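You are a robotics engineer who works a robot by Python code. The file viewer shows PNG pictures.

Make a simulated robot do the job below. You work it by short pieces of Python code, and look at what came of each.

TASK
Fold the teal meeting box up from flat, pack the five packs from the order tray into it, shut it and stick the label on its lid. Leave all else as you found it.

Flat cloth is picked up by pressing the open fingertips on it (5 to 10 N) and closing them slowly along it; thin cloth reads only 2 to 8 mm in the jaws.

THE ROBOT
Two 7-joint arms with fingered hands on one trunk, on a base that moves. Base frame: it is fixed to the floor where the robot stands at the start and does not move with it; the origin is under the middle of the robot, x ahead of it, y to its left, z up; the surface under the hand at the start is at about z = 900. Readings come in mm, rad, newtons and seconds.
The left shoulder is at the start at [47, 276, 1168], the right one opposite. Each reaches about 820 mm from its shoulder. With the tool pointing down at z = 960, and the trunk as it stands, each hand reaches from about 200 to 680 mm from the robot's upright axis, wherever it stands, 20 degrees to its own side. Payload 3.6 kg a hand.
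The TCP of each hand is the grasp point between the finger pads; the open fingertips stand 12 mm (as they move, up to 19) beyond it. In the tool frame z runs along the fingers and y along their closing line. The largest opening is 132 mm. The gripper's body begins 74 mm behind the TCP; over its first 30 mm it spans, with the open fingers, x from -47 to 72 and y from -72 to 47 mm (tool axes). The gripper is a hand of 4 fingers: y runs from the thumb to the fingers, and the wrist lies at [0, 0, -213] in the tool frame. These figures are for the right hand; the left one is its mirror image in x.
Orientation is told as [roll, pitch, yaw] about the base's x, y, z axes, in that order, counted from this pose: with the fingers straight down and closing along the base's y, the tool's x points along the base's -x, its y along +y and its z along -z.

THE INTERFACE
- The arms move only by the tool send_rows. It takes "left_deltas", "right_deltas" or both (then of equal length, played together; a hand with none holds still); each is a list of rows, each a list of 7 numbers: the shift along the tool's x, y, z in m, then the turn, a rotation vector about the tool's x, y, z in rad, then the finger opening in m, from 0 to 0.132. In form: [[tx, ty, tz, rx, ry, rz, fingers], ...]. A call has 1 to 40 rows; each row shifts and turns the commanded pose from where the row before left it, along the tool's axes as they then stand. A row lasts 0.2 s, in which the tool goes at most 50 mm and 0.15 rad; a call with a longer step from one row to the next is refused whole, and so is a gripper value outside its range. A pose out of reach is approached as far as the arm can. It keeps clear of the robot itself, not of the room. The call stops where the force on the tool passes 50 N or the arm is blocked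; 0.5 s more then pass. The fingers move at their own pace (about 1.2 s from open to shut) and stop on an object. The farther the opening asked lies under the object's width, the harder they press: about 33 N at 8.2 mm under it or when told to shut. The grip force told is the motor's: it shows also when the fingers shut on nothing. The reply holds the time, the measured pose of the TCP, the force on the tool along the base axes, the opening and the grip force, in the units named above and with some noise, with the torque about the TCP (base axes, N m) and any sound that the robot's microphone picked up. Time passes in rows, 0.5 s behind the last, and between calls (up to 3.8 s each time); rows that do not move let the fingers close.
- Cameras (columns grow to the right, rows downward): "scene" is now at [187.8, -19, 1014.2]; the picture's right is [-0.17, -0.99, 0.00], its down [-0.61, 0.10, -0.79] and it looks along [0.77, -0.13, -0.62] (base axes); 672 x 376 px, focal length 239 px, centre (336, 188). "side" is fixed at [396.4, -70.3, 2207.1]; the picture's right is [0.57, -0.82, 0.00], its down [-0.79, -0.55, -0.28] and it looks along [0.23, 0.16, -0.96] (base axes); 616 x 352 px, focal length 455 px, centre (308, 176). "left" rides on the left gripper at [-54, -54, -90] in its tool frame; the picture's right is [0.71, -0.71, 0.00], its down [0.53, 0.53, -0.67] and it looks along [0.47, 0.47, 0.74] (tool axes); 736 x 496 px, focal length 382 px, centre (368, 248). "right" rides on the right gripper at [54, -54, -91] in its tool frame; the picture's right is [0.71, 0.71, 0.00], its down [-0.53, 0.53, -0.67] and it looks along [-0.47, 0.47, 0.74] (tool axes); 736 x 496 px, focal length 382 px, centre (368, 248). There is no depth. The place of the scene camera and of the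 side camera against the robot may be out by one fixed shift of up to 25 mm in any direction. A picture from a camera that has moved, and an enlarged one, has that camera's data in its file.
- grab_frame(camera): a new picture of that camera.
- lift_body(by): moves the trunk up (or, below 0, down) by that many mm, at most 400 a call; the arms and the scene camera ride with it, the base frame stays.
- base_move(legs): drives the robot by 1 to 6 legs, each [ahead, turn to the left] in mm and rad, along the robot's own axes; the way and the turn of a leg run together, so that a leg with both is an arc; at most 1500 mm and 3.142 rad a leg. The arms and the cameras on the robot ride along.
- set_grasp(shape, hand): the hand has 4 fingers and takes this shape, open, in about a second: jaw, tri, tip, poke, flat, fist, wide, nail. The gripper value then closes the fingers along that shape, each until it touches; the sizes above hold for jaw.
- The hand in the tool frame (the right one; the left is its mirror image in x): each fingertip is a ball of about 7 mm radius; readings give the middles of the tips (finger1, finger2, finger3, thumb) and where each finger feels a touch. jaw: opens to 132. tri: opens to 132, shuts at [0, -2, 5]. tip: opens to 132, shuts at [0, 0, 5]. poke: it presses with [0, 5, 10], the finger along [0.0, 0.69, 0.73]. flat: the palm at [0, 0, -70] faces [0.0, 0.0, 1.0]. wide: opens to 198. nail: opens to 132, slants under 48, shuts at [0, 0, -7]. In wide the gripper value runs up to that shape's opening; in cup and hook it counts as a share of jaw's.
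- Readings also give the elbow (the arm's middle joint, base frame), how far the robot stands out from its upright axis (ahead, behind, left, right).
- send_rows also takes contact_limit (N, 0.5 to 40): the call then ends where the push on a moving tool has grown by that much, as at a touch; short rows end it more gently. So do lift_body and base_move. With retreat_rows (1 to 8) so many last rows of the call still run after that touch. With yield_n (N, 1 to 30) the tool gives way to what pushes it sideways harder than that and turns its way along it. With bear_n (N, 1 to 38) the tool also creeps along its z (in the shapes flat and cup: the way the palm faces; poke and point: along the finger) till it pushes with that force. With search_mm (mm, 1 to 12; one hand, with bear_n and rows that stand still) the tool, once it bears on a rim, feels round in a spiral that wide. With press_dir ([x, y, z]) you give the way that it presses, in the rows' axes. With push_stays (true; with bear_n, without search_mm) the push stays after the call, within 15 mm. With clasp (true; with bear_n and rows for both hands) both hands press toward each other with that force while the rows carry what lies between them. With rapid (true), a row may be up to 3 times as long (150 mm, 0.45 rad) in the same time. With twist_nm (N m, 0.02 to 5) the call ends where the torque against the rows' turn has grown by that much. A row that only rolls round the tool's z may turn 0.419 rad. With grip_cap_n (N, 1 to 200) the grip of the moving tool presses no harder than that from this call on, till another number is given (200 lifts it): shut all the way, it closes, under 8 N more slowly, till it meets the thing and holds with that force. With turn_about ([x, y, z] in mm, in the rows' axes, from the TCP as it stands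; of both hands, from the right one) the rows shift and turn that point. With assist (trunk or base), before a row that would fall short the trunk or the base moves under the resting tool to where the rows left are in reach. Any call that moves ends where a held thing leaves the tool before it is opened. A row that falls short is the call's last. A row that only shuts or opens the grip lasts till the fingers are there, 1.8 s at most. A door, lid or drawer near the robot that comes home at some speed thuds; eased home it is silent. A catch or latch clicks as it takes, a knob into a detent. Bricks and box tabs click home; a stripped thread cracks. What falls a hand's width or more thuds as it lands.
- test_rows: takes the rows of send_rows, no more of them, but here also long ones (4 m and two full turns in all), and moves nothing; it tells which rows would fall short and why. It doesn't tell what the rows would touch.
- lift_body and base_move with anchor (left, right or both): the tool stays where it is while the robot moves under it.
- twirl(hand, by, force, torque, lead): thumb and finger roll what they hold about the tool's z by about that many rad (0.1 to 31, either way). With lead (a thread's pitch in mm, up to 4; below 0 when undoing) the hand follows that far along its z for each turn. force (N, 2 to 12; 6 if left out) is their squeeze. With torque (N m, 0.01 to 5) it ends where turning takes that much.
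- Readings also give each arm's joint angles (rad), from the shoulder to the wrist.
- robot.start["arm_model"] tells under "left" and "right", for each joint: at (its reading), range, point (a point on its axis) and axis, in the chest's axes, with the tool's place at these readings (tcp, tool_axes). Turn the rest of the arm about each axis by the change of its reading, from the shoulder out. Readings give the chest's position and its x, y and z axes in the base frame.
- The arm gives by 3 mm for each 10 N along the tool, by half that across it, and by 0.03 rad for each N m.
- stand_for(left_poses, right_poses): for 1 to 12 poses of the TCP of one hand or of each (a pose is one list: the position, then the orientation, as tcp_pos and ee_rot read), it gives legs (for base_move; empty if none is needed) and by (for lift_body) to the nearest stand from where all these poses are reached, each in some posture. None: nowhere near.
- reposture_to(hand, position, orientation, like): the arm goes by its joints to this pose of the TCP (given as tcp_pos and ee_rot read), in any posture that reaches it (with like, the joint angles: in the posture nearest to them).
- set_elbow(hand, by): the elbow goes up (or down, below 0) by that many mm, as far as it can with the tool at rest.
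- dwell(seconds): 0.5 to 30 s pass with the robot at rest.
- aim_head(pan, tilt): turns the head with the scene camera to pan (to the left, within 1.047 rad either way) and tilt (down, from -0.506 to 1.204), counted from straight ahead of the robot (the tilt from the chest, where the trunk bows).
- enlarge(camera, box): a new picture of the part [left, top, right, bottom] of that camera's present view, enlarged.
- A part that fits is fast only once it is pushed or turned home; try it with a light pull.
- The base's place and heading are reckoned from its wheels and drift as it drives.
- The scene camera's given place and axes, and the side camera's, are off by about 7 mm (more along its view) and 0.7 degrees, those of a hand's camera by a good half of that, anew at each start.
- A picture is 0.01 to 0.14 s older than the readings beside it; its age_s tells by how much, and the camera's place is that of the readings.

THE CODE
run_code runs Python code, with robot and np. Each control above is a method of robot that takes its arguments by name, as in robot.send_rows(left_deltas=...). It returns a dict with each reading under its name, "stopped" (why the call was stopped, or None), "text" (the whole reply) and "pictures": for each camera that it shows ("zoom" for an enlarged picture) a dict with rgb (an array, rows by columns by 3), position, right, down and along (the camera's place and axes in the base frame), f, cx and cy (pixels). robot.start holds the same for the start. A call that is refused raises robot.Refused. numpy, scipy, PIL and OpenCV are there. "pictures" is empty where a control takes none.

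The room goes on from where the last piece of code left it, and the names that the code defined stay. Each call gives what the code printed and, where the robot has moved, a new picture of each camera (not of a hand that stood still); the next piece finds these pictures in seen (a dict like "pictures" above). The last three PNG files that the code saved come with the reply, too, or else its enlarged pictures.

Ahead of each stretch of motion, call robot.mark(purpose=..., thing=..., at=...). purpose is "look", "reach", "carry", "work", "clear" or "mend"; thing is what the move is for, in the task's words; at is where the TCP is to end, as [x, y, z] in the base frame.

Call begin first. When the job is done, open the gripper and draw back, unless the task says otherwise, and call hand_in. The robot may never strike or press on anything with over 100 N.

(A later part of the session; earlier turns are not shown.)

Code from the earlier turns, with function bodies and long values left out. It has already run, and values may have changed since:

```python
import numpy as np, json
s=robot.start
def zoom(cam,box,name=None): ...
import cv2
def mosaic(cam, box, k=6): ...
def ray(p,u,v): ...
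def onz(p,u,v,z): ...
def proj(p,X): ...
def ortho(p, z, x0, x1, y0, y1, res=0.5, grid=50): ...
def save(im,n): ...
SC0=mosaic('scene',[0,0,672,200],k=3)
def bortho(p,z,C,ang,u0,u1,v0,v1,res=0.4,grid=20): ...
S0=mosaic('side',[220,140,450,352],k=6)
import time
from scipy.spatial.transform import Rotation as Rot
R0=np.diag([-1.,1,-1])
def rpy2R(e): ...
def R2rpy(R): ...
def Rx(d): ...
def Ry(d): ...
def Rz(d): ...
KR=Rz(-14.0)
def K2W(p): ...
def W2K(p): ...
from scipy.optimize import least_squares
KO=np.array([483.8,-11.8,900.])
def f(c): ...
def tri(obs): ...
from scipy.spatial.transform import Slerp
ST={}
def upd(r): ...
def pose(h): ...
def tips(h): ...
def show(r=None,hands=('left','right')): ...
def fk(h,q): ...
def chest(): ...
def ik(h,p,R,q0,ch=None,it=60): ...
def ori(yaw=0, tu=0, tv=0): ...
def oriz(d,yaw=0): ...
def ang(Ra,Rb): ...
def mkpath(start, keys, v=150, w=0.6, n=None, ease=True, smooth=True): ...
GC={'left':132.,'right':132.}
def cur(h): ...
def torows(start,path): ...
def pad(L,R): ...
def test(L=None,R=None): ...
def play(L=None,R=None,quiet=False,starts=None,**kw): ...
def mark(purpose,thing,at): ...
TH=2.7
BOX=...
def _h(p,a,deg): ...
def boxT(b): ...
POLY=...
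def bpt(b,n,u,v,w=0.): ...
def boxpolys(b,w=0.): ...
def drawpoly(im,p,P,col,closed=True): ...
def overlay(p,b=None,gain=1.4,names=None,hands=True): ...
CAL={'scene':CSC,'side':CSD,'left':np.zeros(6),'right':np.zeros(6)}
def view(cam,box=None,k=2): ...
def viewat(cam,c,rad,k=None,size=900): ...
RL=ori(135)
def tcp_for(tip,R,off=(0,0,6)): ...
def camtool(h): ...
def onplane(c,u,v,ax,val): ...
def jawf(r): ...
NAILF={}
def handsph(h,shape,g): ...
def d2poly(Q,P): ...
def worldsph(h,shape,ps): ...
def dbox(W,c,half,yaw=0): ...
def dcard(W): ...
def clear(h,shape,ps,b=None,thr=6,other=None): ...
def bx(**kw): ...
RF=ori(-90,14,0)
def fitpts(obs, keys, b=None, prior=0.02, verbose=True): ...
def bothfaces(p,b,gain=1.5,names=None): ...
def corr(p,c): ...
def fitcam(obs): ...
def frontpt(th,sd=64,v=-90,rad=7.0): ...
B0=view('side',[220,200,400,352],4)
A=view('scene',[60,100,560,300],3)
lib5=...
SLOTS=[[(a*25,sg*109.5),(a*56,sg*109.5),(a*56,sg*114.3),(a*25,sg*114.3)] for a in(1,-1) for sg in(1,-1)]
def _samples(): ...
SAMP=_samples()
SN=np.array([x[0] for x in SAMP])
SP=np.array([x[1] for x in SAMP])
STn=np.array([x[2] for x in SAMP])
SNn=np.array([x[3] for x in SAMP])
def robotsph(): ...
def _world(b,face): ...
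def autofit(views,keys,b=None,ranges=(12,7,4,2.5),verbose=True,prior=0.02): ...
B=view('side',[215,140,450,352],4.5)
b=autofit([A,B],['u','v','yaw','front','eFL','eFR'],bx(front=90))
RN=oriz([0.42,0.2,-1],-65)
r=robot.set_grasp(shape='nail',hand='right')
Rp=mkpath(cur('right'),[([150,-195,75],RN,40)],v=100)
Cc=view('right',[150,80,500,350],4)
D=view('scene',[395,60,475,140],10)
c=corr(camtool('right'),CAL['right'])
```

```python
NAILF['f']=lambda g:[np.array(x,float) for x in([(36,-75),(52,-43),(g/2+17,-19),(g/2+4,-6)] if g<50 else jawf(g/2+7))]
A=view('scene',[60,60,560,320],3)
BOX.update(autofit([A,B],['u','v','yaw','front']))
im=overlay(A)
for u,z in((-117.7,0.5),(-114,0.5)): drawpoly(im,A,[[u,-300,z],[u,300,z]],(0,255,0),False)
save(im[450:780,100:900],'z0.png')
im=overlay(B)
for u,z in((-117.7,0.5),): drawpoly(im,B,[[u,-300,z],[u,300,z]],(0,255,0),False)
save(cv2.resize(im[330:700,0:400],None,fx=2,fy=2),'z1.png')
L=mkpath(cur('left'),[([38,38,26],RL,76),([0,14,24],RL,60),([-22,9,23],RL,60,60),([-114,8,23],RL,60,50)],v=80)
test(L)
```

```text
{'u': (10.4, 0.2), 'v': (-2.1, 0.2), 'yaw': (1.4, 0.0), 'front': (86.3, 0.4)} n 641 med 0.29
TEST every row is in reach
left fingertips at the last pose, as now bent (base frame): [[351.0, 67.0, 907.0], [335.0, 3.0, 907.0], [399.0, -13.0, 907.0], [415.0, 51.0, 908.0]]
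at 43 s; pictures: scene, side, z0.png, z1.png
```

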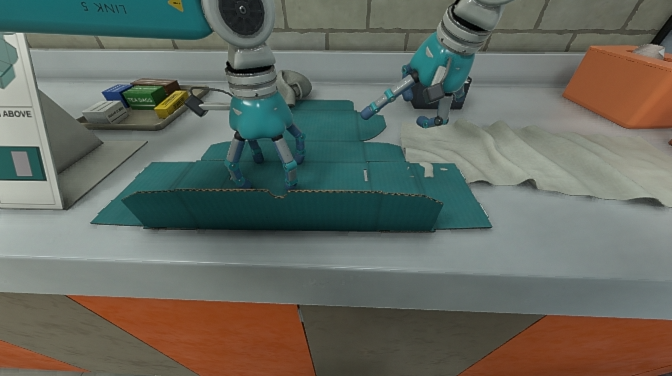

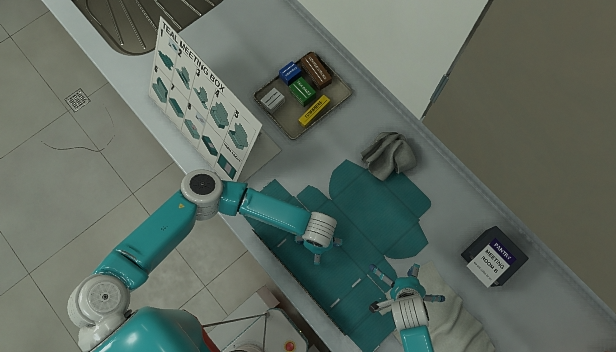

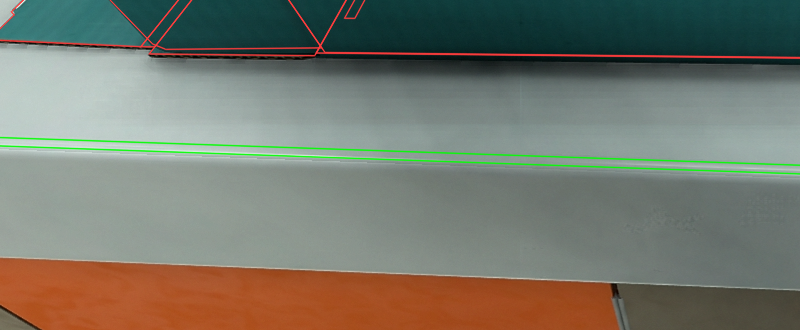

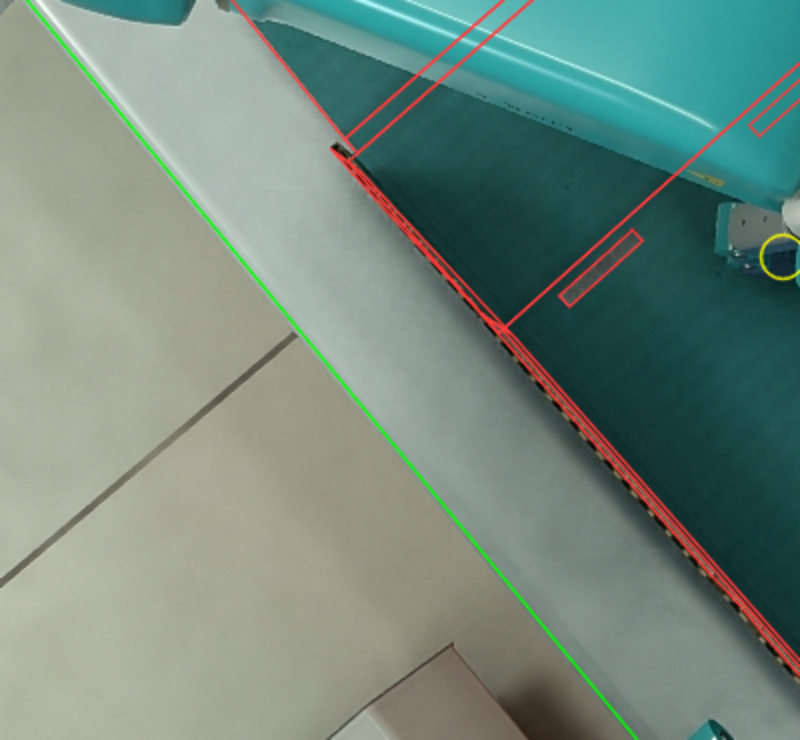

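```python
mark('carry','teal meeting box',[-114,8,23])
play(L)
A=view('scene',[40,60,600,376],2.5); B=view('side',[200,150,440,352],4.5)
b=autofit([A,B],['u','v','yaw','front'],bx(u=-84,yaw=0.5),ranges=(16,10,6,3))
BOX.update(b); save(overlay(A),'z0.png')
```

```text
t 46.4 stopped: None
  > left_touch: [[-38.2, -0.8, 13.0], [-0.1, 37.1, 12.3], [38.4, -1.3, 13.1], -]
  > left joints allow a turn about the tool's z of: [5.76, -1.047]
L p [-113.9    9.9   17. ] z [ 0.01 -0.   -1.  ] y [-0.71 -0.71 -0.  ] F [3.1 0.7 8.8] g 59.5 0.0 jaw q [ 0.88  0.56 -1.28  2.01 -2.17  1.6   2.35] elb [-144.  299.  238.]
   tips [[-140.6, 36.3, 11.4], [-140.2, -16.8, 11.0], [-87.4, -16.2, 11.6], [-88.1, 36.0, 11.6]]
{'u': (-74.5, 0.1), 'v': (-3.4, 0.2), 'yaw': (0.4, 0.0), 'front': (74.2, 0.3)} n 721 med 0.27
at 46 s; pictures: scene, right, left, side, z0.png
```

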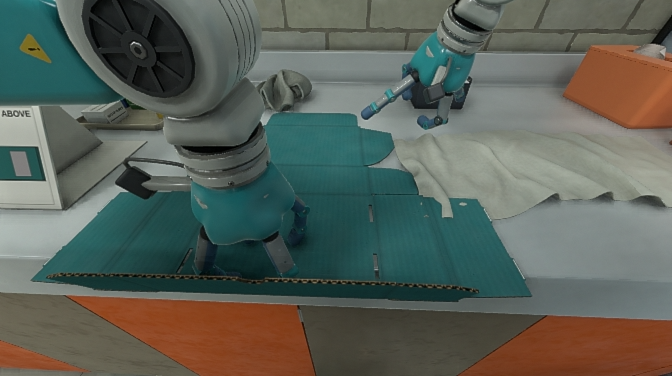

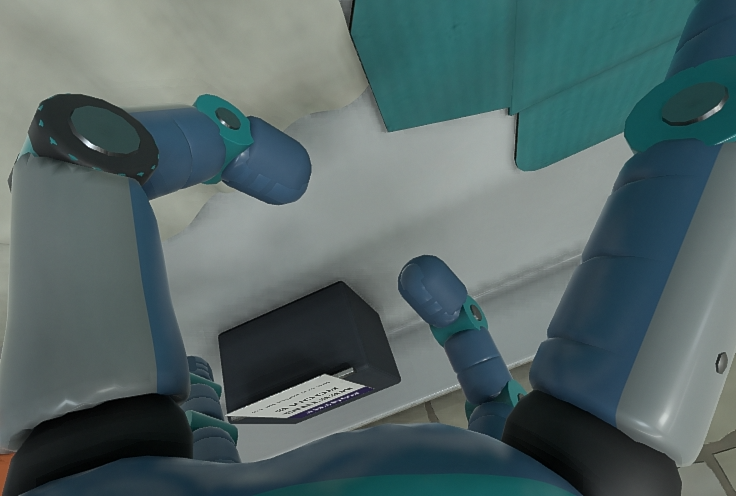

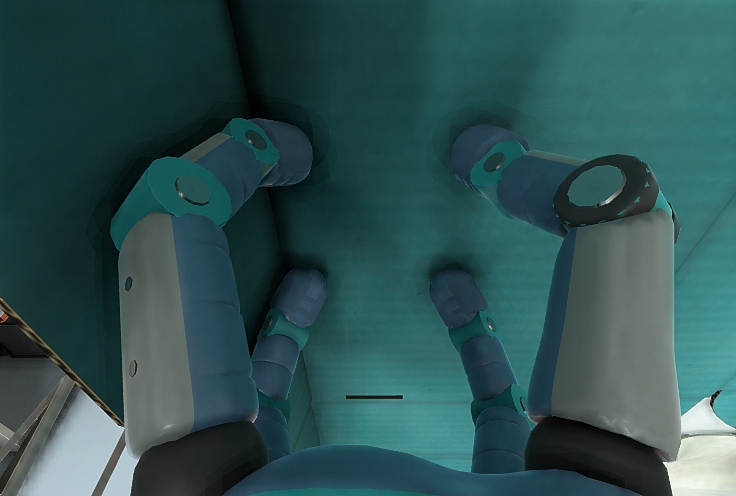

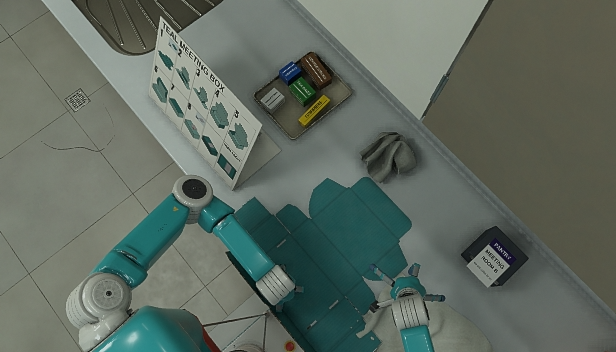

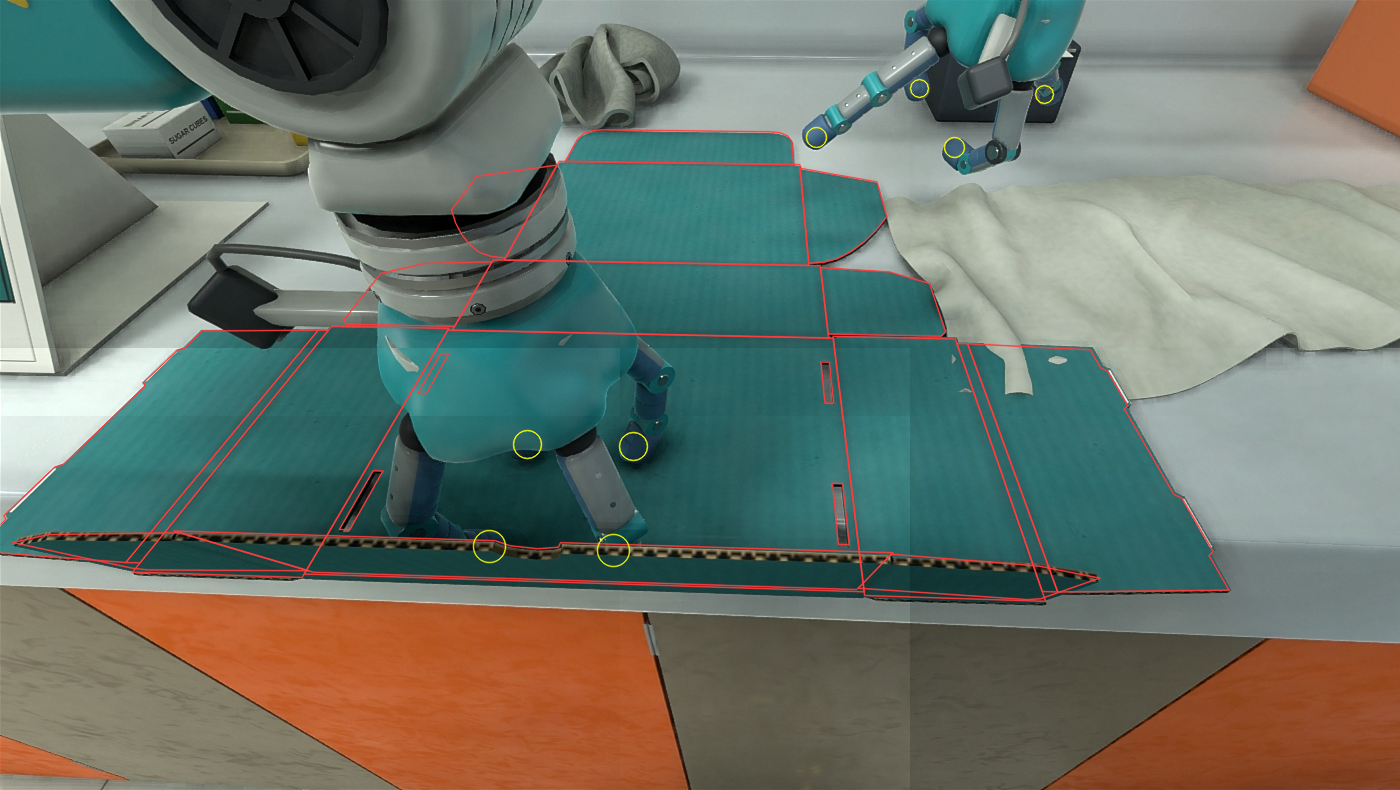

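```python
D=view('scene',[380,120,560,240],8); save(overlay(D,False,hands=False),'z0.png')
S1=view('side',[330,110,616,352],4)
S00=corr(S0,CAL['side'])
st=corr(s['pictures']['side'],CAL['side']); ss0=corr(SC0,CAL['scene'])
Aall=view('scene',[0,0,672,376],2)
a0=bortho(ss0,902,KO,np.radians(-14),-120,450,-750,-100,res=1,grid=50); a1=bortho(Aall,902,KO,np.radians(-14),-120,450,-750,-100,res=1,grid=50)
a2=bortho(st,902,KO,np.radians(-14),-120,450,-750,-100,res=1,grid=50); a3=bortho(S1,902,KO,np.radians(-14),-120,450,-750,-100,res=1,grid=50)
save(np.vstack([np.hstack([a0,a1]),np.hstack([a2,a3])]),'z1.png')
a2=bortho(S00,930,KO,np.radians(-14),250,500,-20,230,res=0.5,grid=50); a3=bortho(S1,930,KO,np.radians(-14),250,500,-20,230,res=0.5,grid=50)
save(np.hstack([a2,a3]),'z2.png')
```

```text
at 46 s; pictures: z0.png, z1.png, z2.png
```

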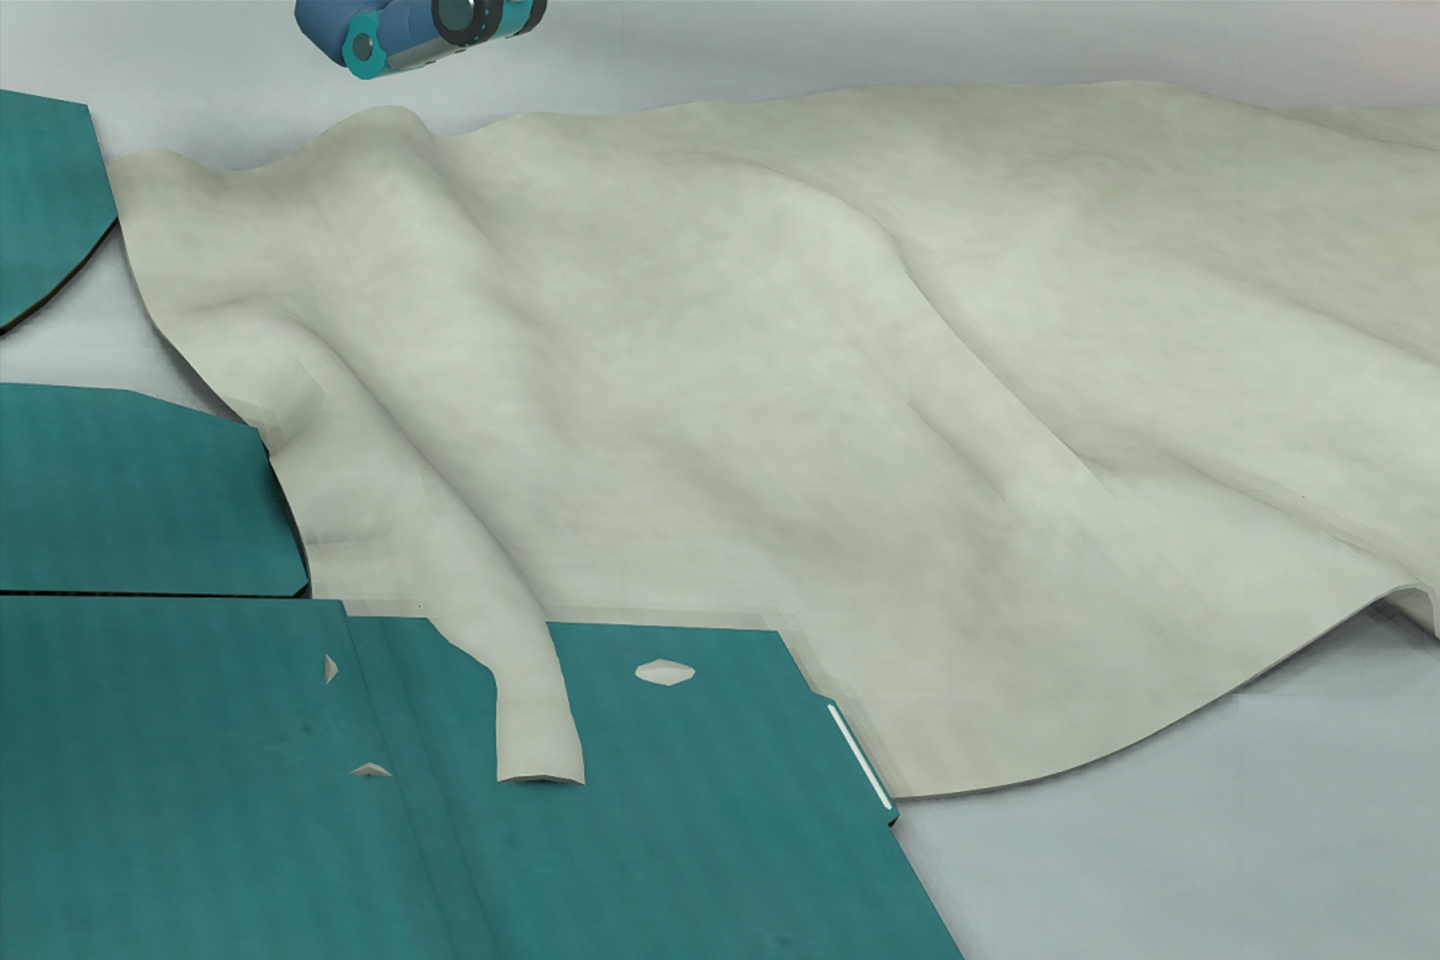

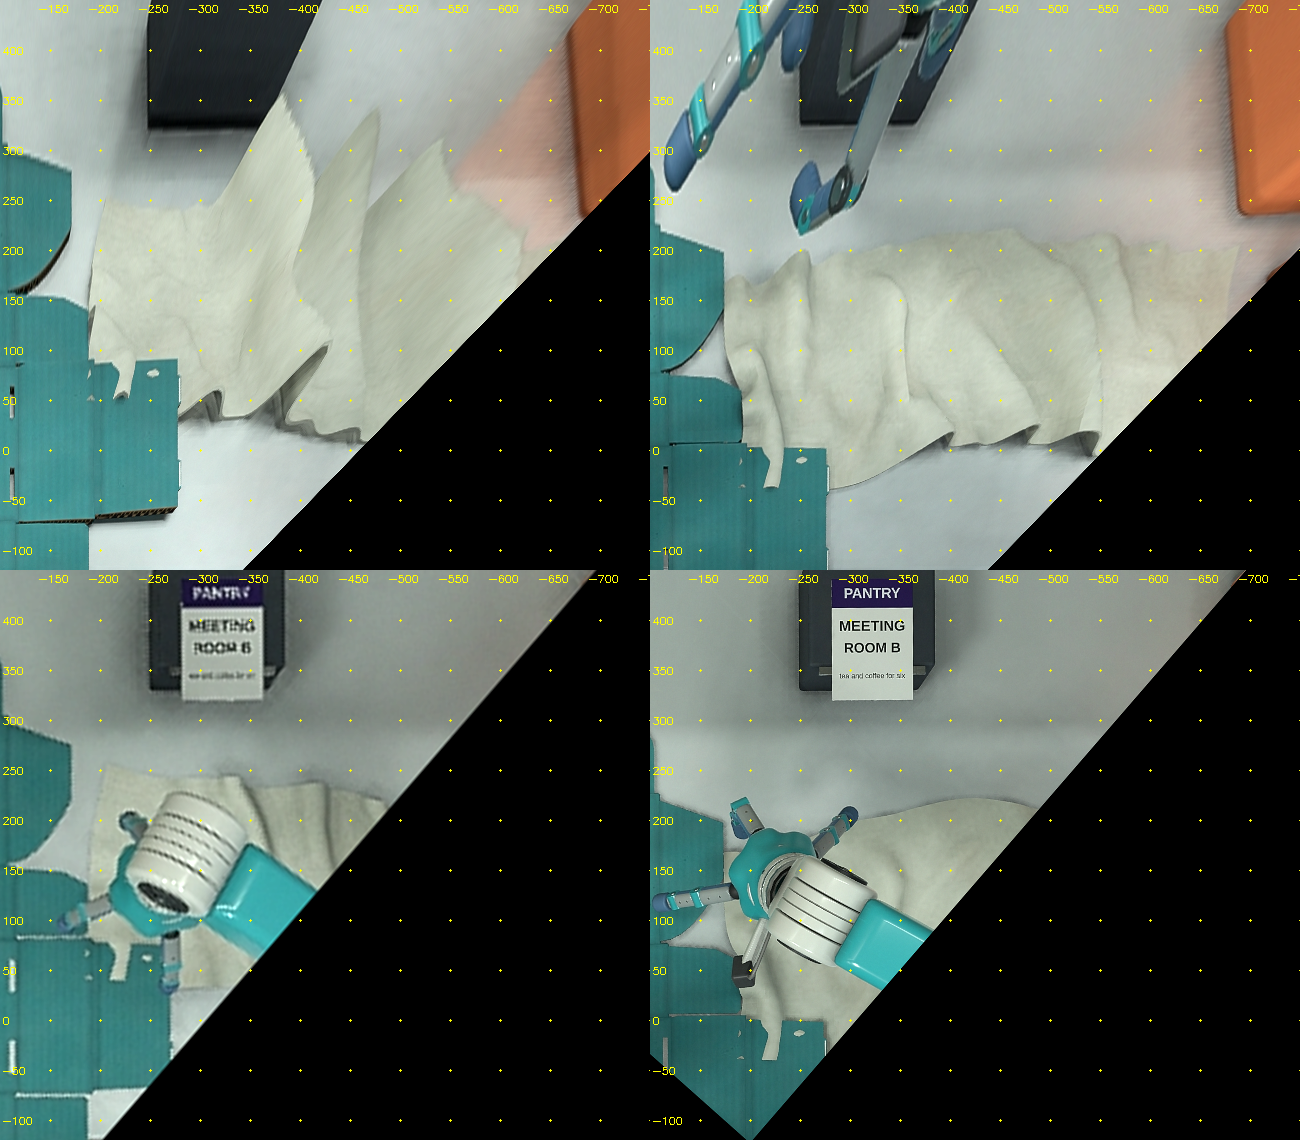

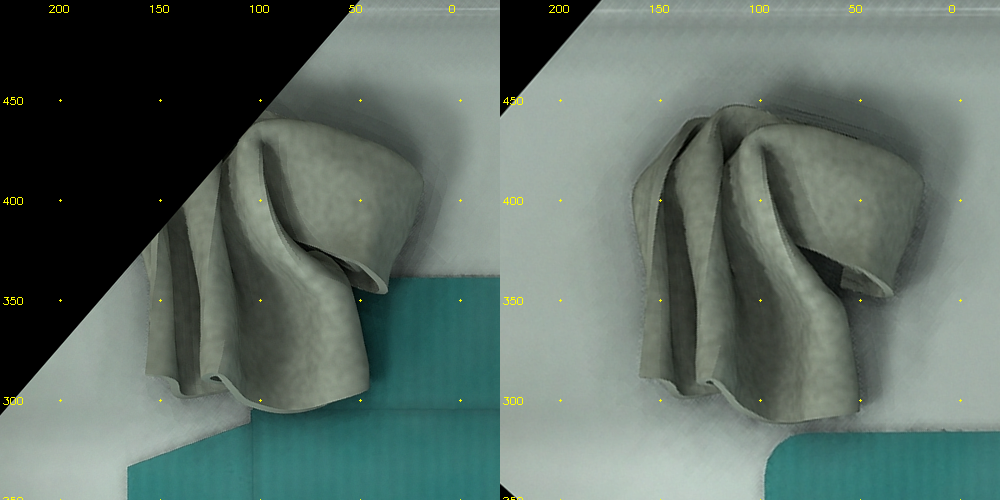

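```python
lib6=r'''
def cur(h):
    p,R=pose(h); F=np.array(ST[h+'_contact_force'])@KR; Tq=np.array(ST[h+'_wrist_torque'])@KR
    if np.linalg.norm(F)>2:
        f=R.T@F; p=p-R@(f*np.array([.15,.15,.3])); R=Rot.from_rotvec(-0.03*Tq).as_matrix()@R
    return (p,R,GC[h])
BOX['pitch']=0.
FUL=np.array([-117.7,0,0.5])
_boxT0=globals().get('_boxT0',boxT)
def boxT(b):
    o=_boxT0(b)
    if b.get('pitch',0):
        Hh=_h(FUL,[0,-1,0],b['pitch']); o={k:Hh@v for k,v in o.items()}
    return o
CLEN=dict(front=231,back=231,lid=215,tuck=204,wL=141,wR=141,eFL=68,eFR=68,eBL=68,eBR=68,sL=156,sR=156,pL=148,pR=148,iL=148,iR=148)
def _cen(P):
    P=np.array(P,float);Q=np.roll(P,-1,0);c=P[:,0]*Q[:,1]-P[:,1]*Q[:,0]; return abs(c.sum())/2,((P+Q)*c[:,None]).sum(0)/(3*c.sum())
CEN={n:_cen(P) for n,P in POLY.items()}
def gravE(b): return sum(CEN[n][0]*0.5e-6*9.81*(T[2,:2]@CEN[n][1]+T[2,3]) for n,T in boxT(b).items())
def pens(b,W,Rr,panels):
    o=boxT(b); out=[]
    for n in panels:
        T=o[n]; Q=(W-T[:3,3])@T[:3,:3]; dz=np.abs(Q[:,2]+TH/2); d=np.zeros(len(W)); m=dz<Rr+2
        if m.any(): d[m]=np.maximum(0,Rr[m]+TH/2-np.hypot(d2poly(Q[m,:2],POLY[n]),dz[m]))
        out.append(d)
    return np.array(out)
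def sim(b,rest,steps,panels,bounds={},every=1,YD=40.,m=0.8,verbose=True):
    # steps: list of (dict of set values,[(hand,shape,pose)...]); rest: the creases that are free, with their rest angles
    keys=list(rest); b=dict(b); rest=dict(rest); k=np.array([m*CLEN[q]/YD*np.pi/180 for q in keys]); log=[]
    lo=np.array([bounds.get(q,(-200,200))[0] for q in keys],float); hi=np.array([bounds.get(q,(-200,200))[1] for q in keys],float)
    for i,(setv,hands) in enumerate(steps):
        b.update(setv); S=[worldsph(*h) for h in hands]; W=np.vstack([x[0] for x in S]); Rr=np.concatenate([x[1] for x in S])-0.8; N=[h[0][0].upper()+n for h,x in zip(hands,S) for n in x[2]]
        x0=np.array([b[q] for q in keys],float); E0=gravE(b); gr=np.array([(gravE(dict(b,**{q:b[q]+0.5}))-E0)*2 for q in keys]); r0=np.array([rest[q] for q in keys])
        def f(x):
            bb=dict(b); bb.update(zip(keys,x)); e=x-r0+gr/k; a=np.abs(e); en=np.where(a<YD,a*a,YD*(2*a-YD)+0.05*(a-YD)**2)
            ex=[max(0,0.5+TH-bpt(bb,*q)[2]) for q in(('tuck',367,0),('tuck',300,0),('lid',150,0))] if 'back' in keys else [0]
            return np.r_[np.sign(e)*np.sqrt(k*en),3*pens(bb,W,Rr,panels).ravel(),3*np.array(ex),0.08*(x-x0)]
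        r=least_squares(f,np.clip(x0,lo+1e-3,hi-1e-3),bounds=(lo,hi),diff_step=None,x_scale=1,max_nfev=15,xtol=1e-3,ftol=1e-4); b.update(zip(keys,r.x))
        for q in keys: rest[q]=float(np.clip(rest[q],b[q]-YD,b[q]+YD))
        P=pens(b,W,Rr,panels); cs=[(N[j],panels[a],round(9*P[a,j],1)) for a,j in zip(*np.where(P>0.01))]
        log.append(dict(b))
        if verbose and (i%every==0 or i==len(steps)-1): print(i,{q:(round(b[q]),round(rest[q])) for q in keys},[(a,c,float(d)) for a,c,d in cs])
    return b,rest,log
def dense(start,keys,ds=3,da=2):
    return mkpath(start,keys,v=ds*5,w=np.radians(da)*5,ease=False)
'''
exec(lib6)
print(cur('left')[0])
def rock(a,p0,R0_): 
    Rr=Ry(-a); return (FUL+Rr@(np.array(p0)-FUL),Rr@R0_)
b0=bx(u=-82,front=86)
for a in (10,15,20,25):
    st=[({'pitch':x},[('left','jaw',rock(x,[-110,9,16.5],RL)+(60,))]) for x in np.arange(0,a+.1,2.5)]+[({},[('left','jaw',rock(a,[-110,9,16.5],RL)+(60,))])]*2
    b,rest,_=sim(b0,dict(back=0,lid=0,tuck=0,wR=0),st,['back','lid'],verbose=False)
    print(a,{q:round(b[q],1) for q in rest},bpt(b,'wR',215,-171.5),bpt(b,'wR',270,-171.5),bpt(b,'back',150,-115),bpt(b,'sR',78,-190))
for a in (15,25):
    q=rock(a,[-110,9,16.5],RL); test(mkpath(cur('left'),[(q[0],q[1],60)]))
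```

```text
[-114.35    9.84   14.36]
10 {'back': np.float64(-10.0), 'lid': np.float64(-5.2), 'tuck': np.float64(-0.0), 'wR': np.float64(-0.3)} [ 132.04 -173.42   16.74] [ 186.82 -173.05   11.79] [  66.83 -117.36   22.9 ] [  -4.91 -192.85   23.23]
15 {'back': np.float64(-11.9), 'lid': np.float64(-6.8), 'tuck': np.float64(-0.5), 'wR': np.float64(-0.3)} [ 129.78 -173.43   31.97] [ 184.66 -173.07   28.42] [  64.4  -117.36   36.43] [  -7.32 -192.85   32.98]
20 {'back': np.float64(-11.9), 'lid': np.float64(-6.8), 'tuck': np.float64(-0.5), 'wR': np.float64(-0.3)} [ 126.08 -173.43   53.54] [ 181.06 -173.07   54.83] [  60.56 -117.36   52.23] [ -10.57 -192.85   42.47]
25 {'back': np.float64(-11.7), 'lid': np.float64(-6.7), 'tuck': np.float64(-0.5), 'wR': np.float64(-0.3)} [ 120.46 -173.43   75.  ] [ 175.1  -173.07   81.27] [  55.33 -117.36   67.75] [ -14.64 -192.85   51.65]
TEST every row is in reach
left fingertips at the last pose, as now bent (base frame): [[358.0, 57.0, 904.0], [345.0, 7.0, 903.0], [394.0, -6.0, 917.0], [407.0, 45.0, 917.0]]
TEST every row is in reach
left fingertips at the last pose, as now bent (base frame): [[357.0, 58.0, 901.0], [345.0, 7.0, 900.0], [390.0, -5.0, 922.0], [403.0, 46.0, 922.0]]
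at 46 s; pictures: scene, side
```

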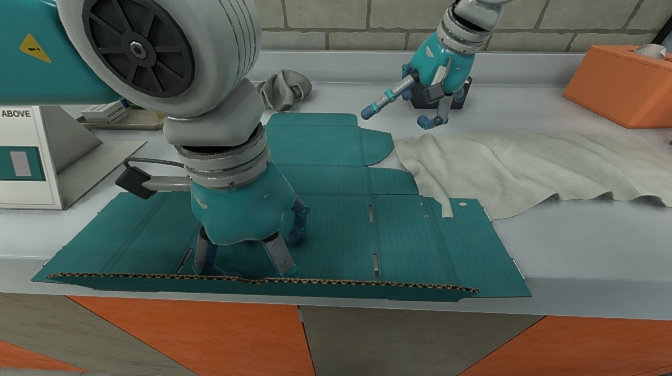

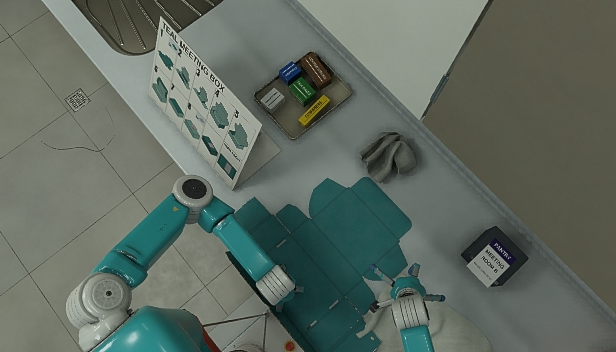

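```python
WT=np.array([0,105,-19.])
def prong(tip,yaw,tilt=0,off=WT):
    # f2 is the prong; it points to +v at yaw 0, to -u at yaw 90; tilt makes it flatter
    R=Rz(yaw)@Rx(tilt)@R0
    return (np.array(tip,float)-R@off,R,198)
def backpt(b,th,sd,v,rad=7.5): return bpt(dict(b,back=th,pitch=0),'back',76.5+sd,v,-TH-rad)
def lean(lam,p0,R_):
    piv=np.array(p0)+[26,0,-5]; Rr=Ry(lam); return (piv+Rr@(np.array(p0)-piv),Rr@R_)
def backkeys(b):
    k1=[prong([138,-200,27],-12),prong([138,-152,27],-12)]
    k2=[prong([137,-140,42],-12,3),prong(backpt(b,24,142,-126),-10,12),prong(backpt(b,36,138,-114),-5,20),prong(backpt(b,50,130,-104),6,22)]
    k3=[prong(backpt(b,64,116,-96),20,20),prong(backpt(b,77,96,-88),34,15),prong(backpt(b,88,74,-80),45,8),prong(backpt(b,98,60,-74),50,3),prong(backpt(b,110,58,-72),50,0),prong(backpt(b,121,57,-72),50,0),prong(backpt(b,131,56,-72),50,0)]
    return k1,k2,k3
k1,k2,k3=backkeys(b0); P0=[-108,9,16.5]
st=[({'pitch':20},[('left','jaw',rock(20,P0,RL)+(60,)),('right','wide',q)]) for q in dense(k1[0],k1[1:])]
D2=dense(k1[-1],k2); 
for i,q in enumerate(D2):
    a=20*max(0,1-(i+1)/(len(D2)*0.8)); st.append(({'pitch':a},[('left','jaw',rock(a,P0,RL)+(60,)),('right','wide',q)]))
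D3=dense(k2[-1],k3)
for i,q in enumerate(D3):
    st.append(({'pitch':0},[('left','jaw',lean(11*min(1,(i+1)/len(D3)*2),P0,RL)+(60,)),('right','wide',q)]))
t=time.time()
b,rest,log=sim(dict(b0,back=-12,lid=-7),dict(back=0,lid=0,tuck=0,wR=0,eBR=0),st,['back','lid','tuck','wR','eBR'],every=5)
print(time.time()-t,len(st))
for q in k1+k2+k3: print([c for c in clear('right','wide',q,bx(u=900)) ],np.round(ik('right',q[0],q[1],ST['right_joint angles'])[0],1),round(ik('right',q[0],q[1],ST['right_joint angles'])[1]))
```

```text
0 {'back': (-12, 0), 'lid': (-7, 0), 'tuck': (0, 0), 'wR': (0, 0), 'eBR': (0, 0)} []
5 {'back': (-12, 0), 'lid': (-7, 0), 'tuck': (-1, 0), 'wR': (0, 0), 'eBR': (-1, 0)} []
10 {'back': (-12, 0), 'lid': (-7, 0), 'tuck': (-1, 0), 'wR': (0, 0), 'eBR': (-1, 0)} []
15 {'back': (-10, 0), 'lid': (-6, 0), 'tuck': (-1, 0), 'wR': (1, 0), 'eBR': (-1, 0)} [('Rf2m', 'wR', 0.1)]
20 {'back': (-1, 0), 'lid': (-1, 0), 'tuck': (-1, 0), 'wR': (12, 0), 'eBR': (-1, 0)} [('Rf2p', 'wR', 0.5), ('Rf2m', 'wR', 0.4)]
25 {'back': (7, 0), 'lid': (3, 0), 'tuck': (-1, 0), 'wR': (14, 0), 'eBR': (-1, 0)} [('Rf2p', 'wR', 0.6)]
30 {'back': (16, 0), 'lid': (7, 0), 'tuck': (0, 0), 'wR': (20, 0), 'eBR': (-1, 0)} [('Rf2p', 'wR', 0.6), ('Rf2m', 'wR', 0.4)]
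35 {'back': (-3, 0), 'lid': (0, 0), 'tuck': (1, 0), 'wR': (0, 0), 'eBR': (-1, 0)} []
40 {'back': (0, 0), 'lid': (0, 0), 'tuck': (0, 0), 'wR': (0, 0), 'eBR': (-1, 0)} []
45 {'back': (0, 0), 'lid': (0, 0), 'tuck': (0, 0), 'wR': (0, 0), 'eBR': (-1, 0)} []
50 {'back': (0, 0), 'lid': (0, 0), 'tuck': (0, 0), 'wR': (0, 0), 'eBR': (-1, 0)} []
55 {'back': (0, 0), 'lid': (0, 0), 'tuck': (0, 0), 'wR': (0, 0), 'eBR': (-1, 0)} []
60 {'back': (0, 0), 'lid': (0, 0), 'tuck': (0, 0), 'wR': (0, 0), 'eBR': (-1, 0)} []
65 {'back': (0, 0), 'lid': (0, 0), 'tuck': (0, 0), 'wR': (0, 0), 'eBR': (-1, 0)} []
70 {'back': (0, 0), 'lid': (0, 0), 'tuck': (0, 0), 'wR': (0, 0), 'eBR': (-1, 0)} []
75 {'back': (0, 0), 'lid': (0, 0), 'tuck': (0, 0), 'wR': (0, 0), 'eBR': (-1, 0)} []
78 {'back': (0, 0), 'lid': (0, 0), 'tuck': (0, 0), 'wR': (0, 0), 'eBR': (-1, 0)} []
4.729797124862671 79
[] [ 1.2  0.6 -1.4  1.1  1.4 -1.2 -0.6] 0
[] [ 1.2  0.5 -1.4  1.1  1.4 -1.3 -0.5] 0
[] [ 1.2  0.5 -1.4  1.1  1.4 -1.2 -0.5] 0
[('thT', 'counter', -1.0)] [ 1.1  0.6 -1.3  1.2  1.5 -1.1 -0.6] 0
[('thT', 'counter', -5.1)] [ 1.1  0.6 -1.3  1.2  1.5 -1.  -0.7] 0
[] [ 1.1  0.6 -1.3  1.2  1.6 -1.1 -0.9] 0
[] [ 1.2  0.5 -1.3  1.2  1.7 -1.2 -1.2] 0
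[] [ 1.2  0.5 -1.3  1.1  1.6 -1.3 -1.3] 0
[] [ 1.3  0.4 -1.4  1.1  1.6 -1.3 -1.4] 0
[] [ 1.3  0.3 -1.4  1.1  1.5 -1.3 -1.4] 0
[] [ 1.3  0.4 -1.5  1.2  1.4 -1.3 -1.3] 0
[] [ 1.3  0.4 -1.5  1.3  1.4 -1.3 -1.3] 0
[] [ 1.3  0.4 -1.5  1.3  1.4 -1.3 -1.2] 0
at 46 s; pictures: none, as the robot has not moved
```

```python
lib6=lib6.replace("r=least_squares(f,np.clip(x0,lo+1e-3,hi-1e-3),bounds=(lo,hi),diff_step=None,x_scale=1,max_nfev=15,xtol=1e-3,ftol=1e-4); b.update(zip(keys,r.x))",
"""xs=np.clip(x0,lo+1e-3,hi-1e-3)
        for _ in range(5):
            r=least_squares(f,xs,bounds=(np.maximum(lo,xs-1.5),np.minimum(hi,xs+1.5)),max_nfev=12,xtol=1e-3,ftol=1e-4); mv=np.abs(r.x-xs).max(); xs=np.clip(r.x,lo+1e-3,hi-1e-3)
            if mv<1.2: break
        b.update(zip(keys,xs))""")
exec(lib6)
def backkeys(b):
    k1=[prong([138,-200,27],-12),prong([138,-152,27],-12)]
    k2=[prong([137,-140,42],-12,3),prong(backpt(b,24,142,-126),-10,8),prong(backpt(b,36,138,-114),-5,14),prong(backpt(b,50,130,-104),6,18)]
    k3=[prong(backpt(b,64,116,-96),20,18),prong(backpt(b,77,96,-88),34,14),prong(backpt(b,88,74,-80),45,8),prong(backpt(b,98,60,-74),50,3),prong(backpt(b,110,58,-72),50,0),prong(backpt(b,121,57,-72),50,0),prong(backpt(b,131,56,-72),50,0)]
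    return k1,k2,k3
def backsteps(b0,P0,lam=11):
    k1,k2,k3=backkeys(b0)
    st=[({'pitch':20},[('left','jaw',rock(20,P0,RL)+(60,)),('right','wide',q)]) for q in dense(k1[0],k1[1:])]
    D2=dense(k1[-1],k2); 
    for i,q in enumerate(D2):
        a=20*max(0,1-(i+1)/(len(D2)*0.8)); st.append(({'pitch':a},[('left','jaw',rock(a,P0,RL)+(60,)),('right','wide',q)]))
    D3=dense(k2[-1],k3)
    for i,q in enumerate(D3):
        st.append(({'pitch':0},[('left','jaw',lean(lam*min(1,(i+1)/len(D3)*2),P0,RL)+(60,)),('right','wide',q)]))
    return st
st=backsteps(b0,P0)
b,rest,log=sim(dict(b0,back=-12,lid=-7),dict(back=0,lid=0,tuck=0,wR=0,eBR=0),st,['back','lid','tuck','wR','eBR'],every=3)
for (sv,hs),bb in list(zip(st,log))[::4]: print([c for c in clear(*hs[1],bb,other=hs[0],thr=8) if c[1] in('counter','HAND','sR','iR','floor')],end='')
```

```text
0 {'back': (-12, 0), 'lid': (-7, 0), 'tuck': (0, 0), 'wR': (0, 0), 'eBR': (0, 0)} []
3 {'back': (-12, 0), 'lid': (-7, 0), 'tuck': (-1, 0), 'wR': (0, 0), 'eBR': (-1, 0)} []
6 {'back': (-12, 0), 'lid': (-7, 0), 'tuck': (-1, 0), 'wR': (0, 0), 'eBR': (-1, 0)} []
9 {'back': (-12, 0), 'lid': (-7, 0), 'tuck': (-1, 0), 'wR': (0, 0), 'eBR': (-1, 0)} []
12 {'back': (-12, 0), 'lid': (-7, 0), 'tuck': (-1, 0), 'wR': (0, 0), 'eBR': (-1, 0)} []
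15 {'back': (-10, 0), 'lid': (-6, 0), 'tuck': (-1, 0), 'wR': (1, 0), 'eBR': (-1, 0)} [('Rf2m', 'wR', 0.1)]
18 {'back': (-3, 0), 'lid': (-2, 0), 'tuck': (-1, 0), 'wR': (6, 0), 'eBR': (-1, 0)} [('Rf2m', 'wR', 0.3)]
21 {'back': (2, 0), 'lid': (1, 0), 'tuck': (-1, 0), 'wR': (11, 0), 'eBR': (-1, 0)} [('Rf2p', 'wR', 0.5)]
24 {'back': (7, 0), 'lid': (3, 0), 'tuck': (-1, 0), 'wR': (16, 0), 'eBR': (-1, 0)} [('Rf2p', 'wR', 0.9)]
27 {'back': (13, 0), 'lid': (6, 0), 'tuck': (0, 0), 'wR': (19, 0), 'eBR': (-1, 0)} [('Rf2p', 'wR', 0.9)]
30 {'back': (19, 0), 'lid': (10, 0), 'tuck': (0, 0), 'wR': (22, 0), 'eBR': (-1, 0)} [('Rf2p', 'wR', 0.9), ('Rf2m', 'wR', 0.1)]
33 {'back': (27, 0), 'lid': (15, 0), 'tuck': (0, 0), 'wR': (19, 0), 'eBR': (-1, 0)} [('Rf2m', 'wR', 1.3)]
36 {'back': (34, 0), 'lid': (18, 0), 'tuck': (0, 0), 'wR': (18, 0), 'eBR': (0, 0)} [('Rf2m', 'wR', 1.4)]
39 {'back': (41, 1), 'lid': (18, 0), 'tuck': (0, 0), 'wR': (12, 0), 'eBR': (0, 0)} [('Rf2m', 'wR', 0.8), ('Rf2d', 'wR', 0.5)]
42 {'back': (47, 7), 'lid': (17, 0), 'tuck': (0, 0), 'wR': (5, 0), 'eBR': (0, 0)} [('Rf2m', 'wR', 0.2), ('Rf2d', 'wR', 0.6), ('Rf2d', 'wR', 0.4), ('Rf2d', 'wR', 0.2)]
45 {'back': (54, 14), 'lid': (15, 0), 'tuck': (0, 0), 'wR': (0, 0), 'eBR': (0, 0)} [('Rf2d', 'lid', 0.3), ('Rf2T', 'lid', 1.3)]
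48 {'back': (61, 21), 'lid': (14, 0), 'tuck': (0, 0), 'wR': (0, 0), 'eBR': (0, 0)} [('Rf2T', 'lid', 1.7)]
51 {'back': (67, 27), 'lid': (12, 0), 'tuck': (0, 0), 'wR': (0, 0), 'eBR': (0, 0)} [('Rf2T', 'lid', 1.8)]
54 {'back': (74, 34), 'lid': (10, 0), 'tuck': (0, 0), 'wR': (0, 0), 'eBR': (0, 0)} [('Rf2T', 'lid', 2.0)]
57 {'back': (80, 40), 'lid': (7, 0), 'tuck': (0, 0), 'wR': (0, 0), 'eBR': (0, 0)} [('Rf2T', 'lid', 2.2)]
60 {'back': (86, 46), 'lid': (2, 0), 'tuck': (0, 0), 'wR': (0, 0), 'eBR': (0, 0)} [('Rf2T', 'lid', 2.4)]
63 {'back': (93, 53), 'lid': (0, 0), 'tuck': (0, 0), 'wR': (0, 0), 'eBR': (0, 0)} [('Rf2T', 'back', 2.8)]
66 {'back': (100, 60), 'lid': (-10, 0), 'tuck': (0, 0), 'wR': (0, 0), 'eBR': (0, 0)} [('Rf2T', 'back', 4.3), ('Lwrist', 'tuck', 0.3)]
69 {'back': (110, 70), 'lid': (-25, 0), 'tuck': (-1, 0), 'wR': (0, 0), 'eBR': (0, 0)} [('Rf2T', 'back', 5.8), ('Lwrist', 'tuck', 0.7)]
72 {'back': (119, 79), 'lid': (-37, 0), 'tuck': (-2, 0), 'wR': (0, 0), 'eBR': (0, 0)} [('Rf2T', 'back', 6.9), ('Lwrist', 'tuck', 1.0)]
75 {'back': (128, 88), 'lid': (-48, -8), 'tuck': (0, 0), 'wR': (0, 0), 'eBR': (0, 0)} [('Rf2T', 'back', 9.3), ('Lpalm', 'lid', 1.2), ('Lpalm', 'lid', 2.2)]
76 {'back': (131, 91), 'lid': (-54, -14), 'tuck': (0, 0), 'wR': (0, 0), 'eBR': (0, 0)} [('Rf2T', 'back', 9.5), ('Lpalm', 'lid', 4.1)]
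[][][][][][][][][][][][][][][][][][][][]
at 46 s; pictures: none, as the robot has not moved
```

```python
mark('reach','back wall of the teal box',k1[0][0])
r=upd(robot.set_grasp(shape='wide',hand='right')); GC['right']=198; print(ST['right_fingertips'],ST['right_grip_width'])
c0=cur('right')
Rp=mkpath(c0,[((c0[0]+k1[0][0])/2+[0,-25,22],Slerp([0,1],Rot.from_matrix([c0[1],k1[0][1]]))(0.5).as_matrix(),198),k1[0]],v=110,w=0.6)
for q in Rp: print(clear('right','wide',q,bx(u=-82)),end='')
L=mkpath(cur('left'),[([-114,9,22],RL,60,25),([-115,9,22],RL,60,3),([-111,9,21],RL,60,20),([-110,9,17.5],RL,60,20)],n=len(Rp))
play(L,Rp)
A=view('scene',[40,60,600,376],2.5); B=view('side',[200,150,440,352],4.5)
b=autofit([A,B],['u','v','yaw','front'],bx(u=-82,front=84),ranges=(10,6,3))
BOX.update(b); save(overlay(A),'z0.png')
```

```text
[[103.3, 0.9, -15.9], [-0.2, 103.2, -16.9], [-102.8, -0.5, -15.9], [-0.5, -103.3, -16.0]] 193.3
[][][][][][][][][][]t 50.5 stopped: None
  > left_touch: [-, [2.3, 37.6, 12.9], [36.7, -0.7, 13.4], -]
  > left joints allow a turn about the tool's z of: [5.76, -1.047]
  > right joints allow a turn about the tool's z of: [3.665, -2.269]
L p [-110.6   10.4   16.9] z [-0.    0.01 -1.  ] y [-0.71 -0.71 -0.  ] F [0.6 0.6 3.1] g 59.6 0.0 jaw q [ 0.89  0.55 -1.28  2.   -2.15  1.6   2.33] elb [-144.  298.  239.]
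   tips [[-137.4, 36.8, 11.9], [-136.4, -15.3, 12.1], [-84.1, -15.7, 10.9], [-84.9, 36.5, 11.5]]
R p [ 115.7 -303.1    8.7] z [ 0.  0. -1.] y [0.2  0.98 0.  ] F [ 0.3  0.6 -0.1] g 196.0 0.1 wide q [ 1.14  0.62 -1.34  1.15  1.38 -1.27 -0.6 ] elb [-105. -470.  313.]
   tips [[14.1, -281.8, 25.0], [136.6, -201.7, 26.9], [218.0, -324.3, 25.4], [93.3, -405.8, 27.3]]
{'u': (-76.9, 0.1), 'v': (-3.2, 0.2), 'yaw': (0.4, 0.0), 'front': (76.1, 0.3)} n 744 med 0.36
at 51 s; pictures: scene, right, left, side, z0.png
```

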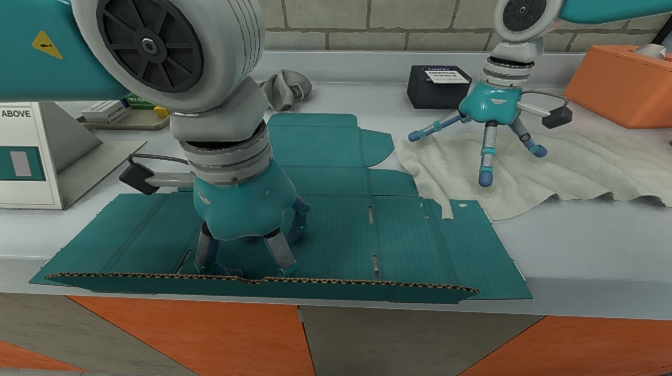

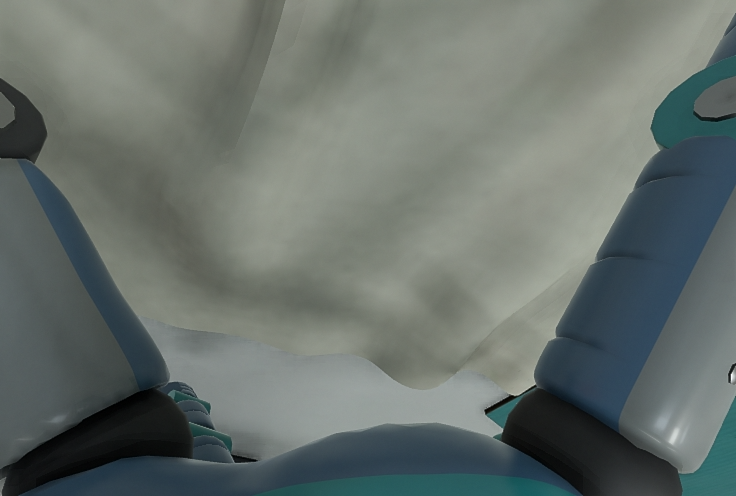

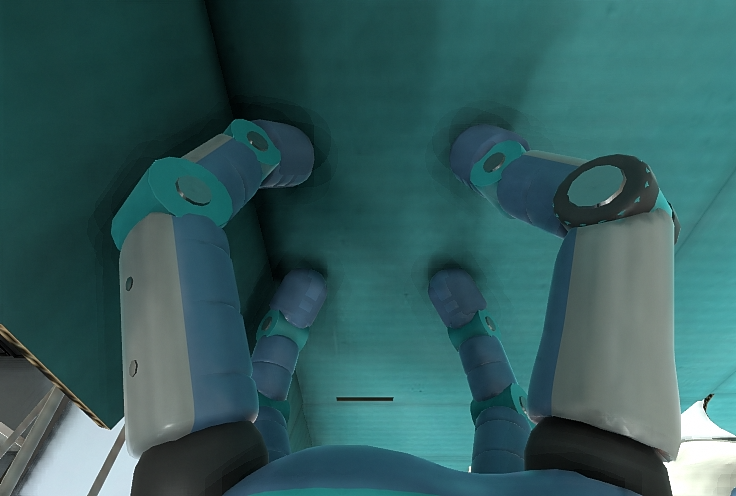

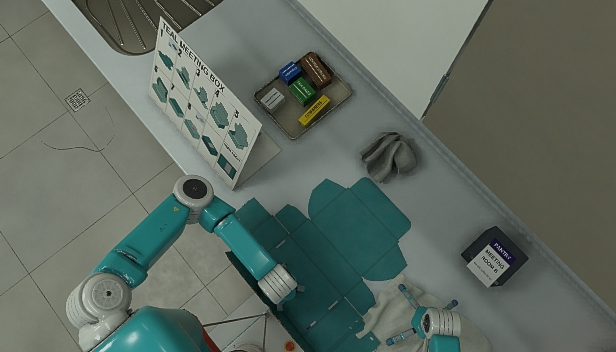

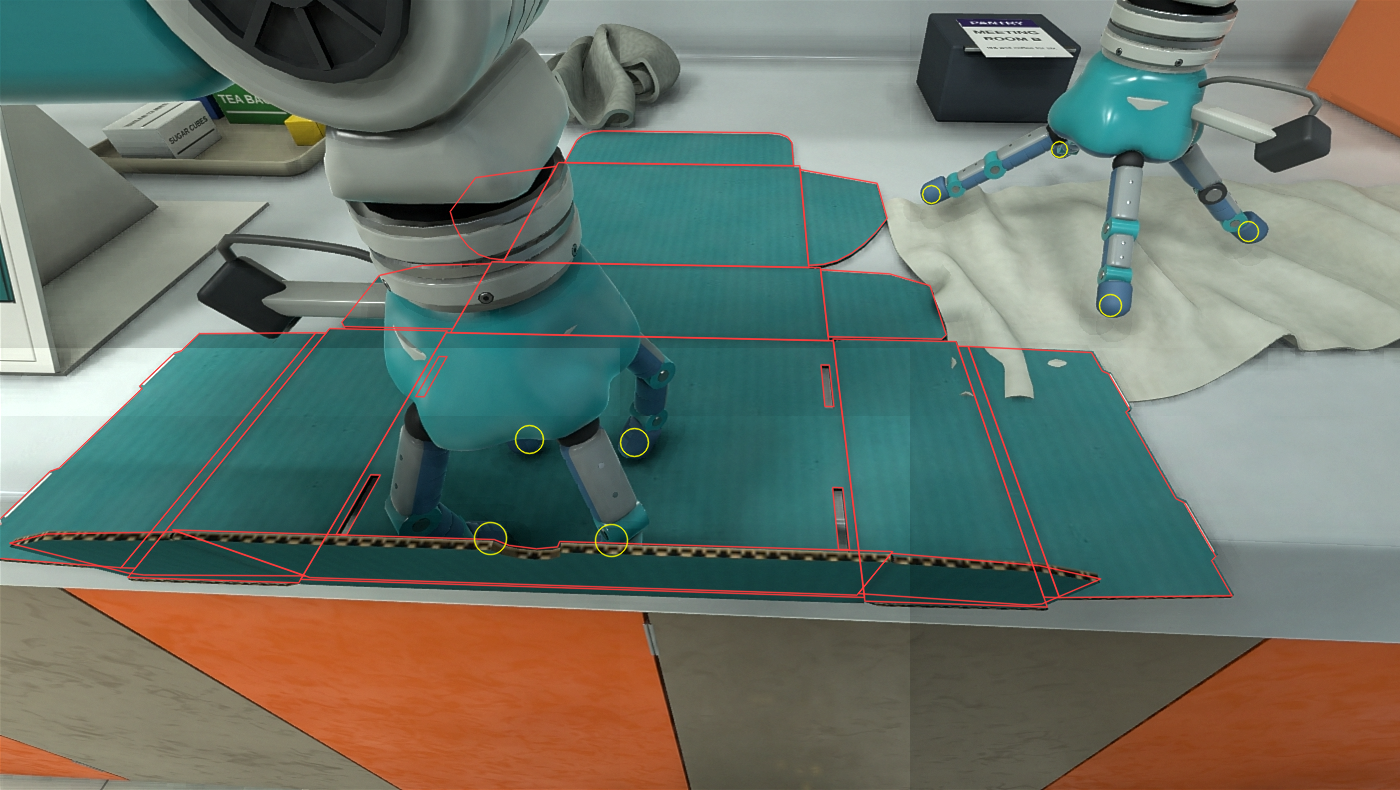

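```python
P0=[-110.5,10,16.5]
q=rock(20,P0,RL)
mark('work','teal meeting box',q[0])
c0=cur('left')
L=[(np.array(P0)-[0,0,1],RL,60),(np.array(P0)-[0,0,2.5],RL,60)]+[rock(a,np.array(P0)-[0,0,2.5],RL)+(60,) for a in (1.5,4,7,10,13,16,18.5,20,20)]
play(L,bear_n=14,push_stays=True)
A=view('scene',[40,30,600,376],2.5); B=view('side',[200,150,440,352],4.5)
b=autofit([A,B],['u','v','yaw','pitch','back','lid'],bx(pitch=20,back=-11,lid=-6),ranges=(20,14,10,6,3))
save(overlay(A,b),'z0.png')
```

```text
t 53.1 stopped: None
  > left_touch: [[-35.8, -0.9, 13.2], [-0.6, 37.3, 13.6], [37.6, -0.6, 12.3], -]
  > left joints allow a turn about the tool's z of: [4.014, -0.873]
L p [-116.1   10.3   16.8] z [ 0.33 -0.01 -0.94] y [-0.67 -0.71 -0.23] F [-3.8  2.7 15.9] g 59.8 0.0 jaw q [ 0.85  0.55 -1.43  2.19 -2.6   1.67  2.52] elb [-155.  305.  225.]
   tips [[-138.5, 35.8, 3.8], [-139.0, -15.3, 3.9], [-88.8, -16.2, 21.2], [-90.1, 37.2, 20.3]]
{'u': (-77.2, 0.2), 'v': (-3.3, 0.2), 'yaw': (0.5, 0.0), 'pitch': (18.9, 0.2), 'back': (-0.4, 0.8), 'lid': (-0.7, 0.8)} n 593 med 0.16
at 53 s; pictures: scene, left, side, z0.png
```

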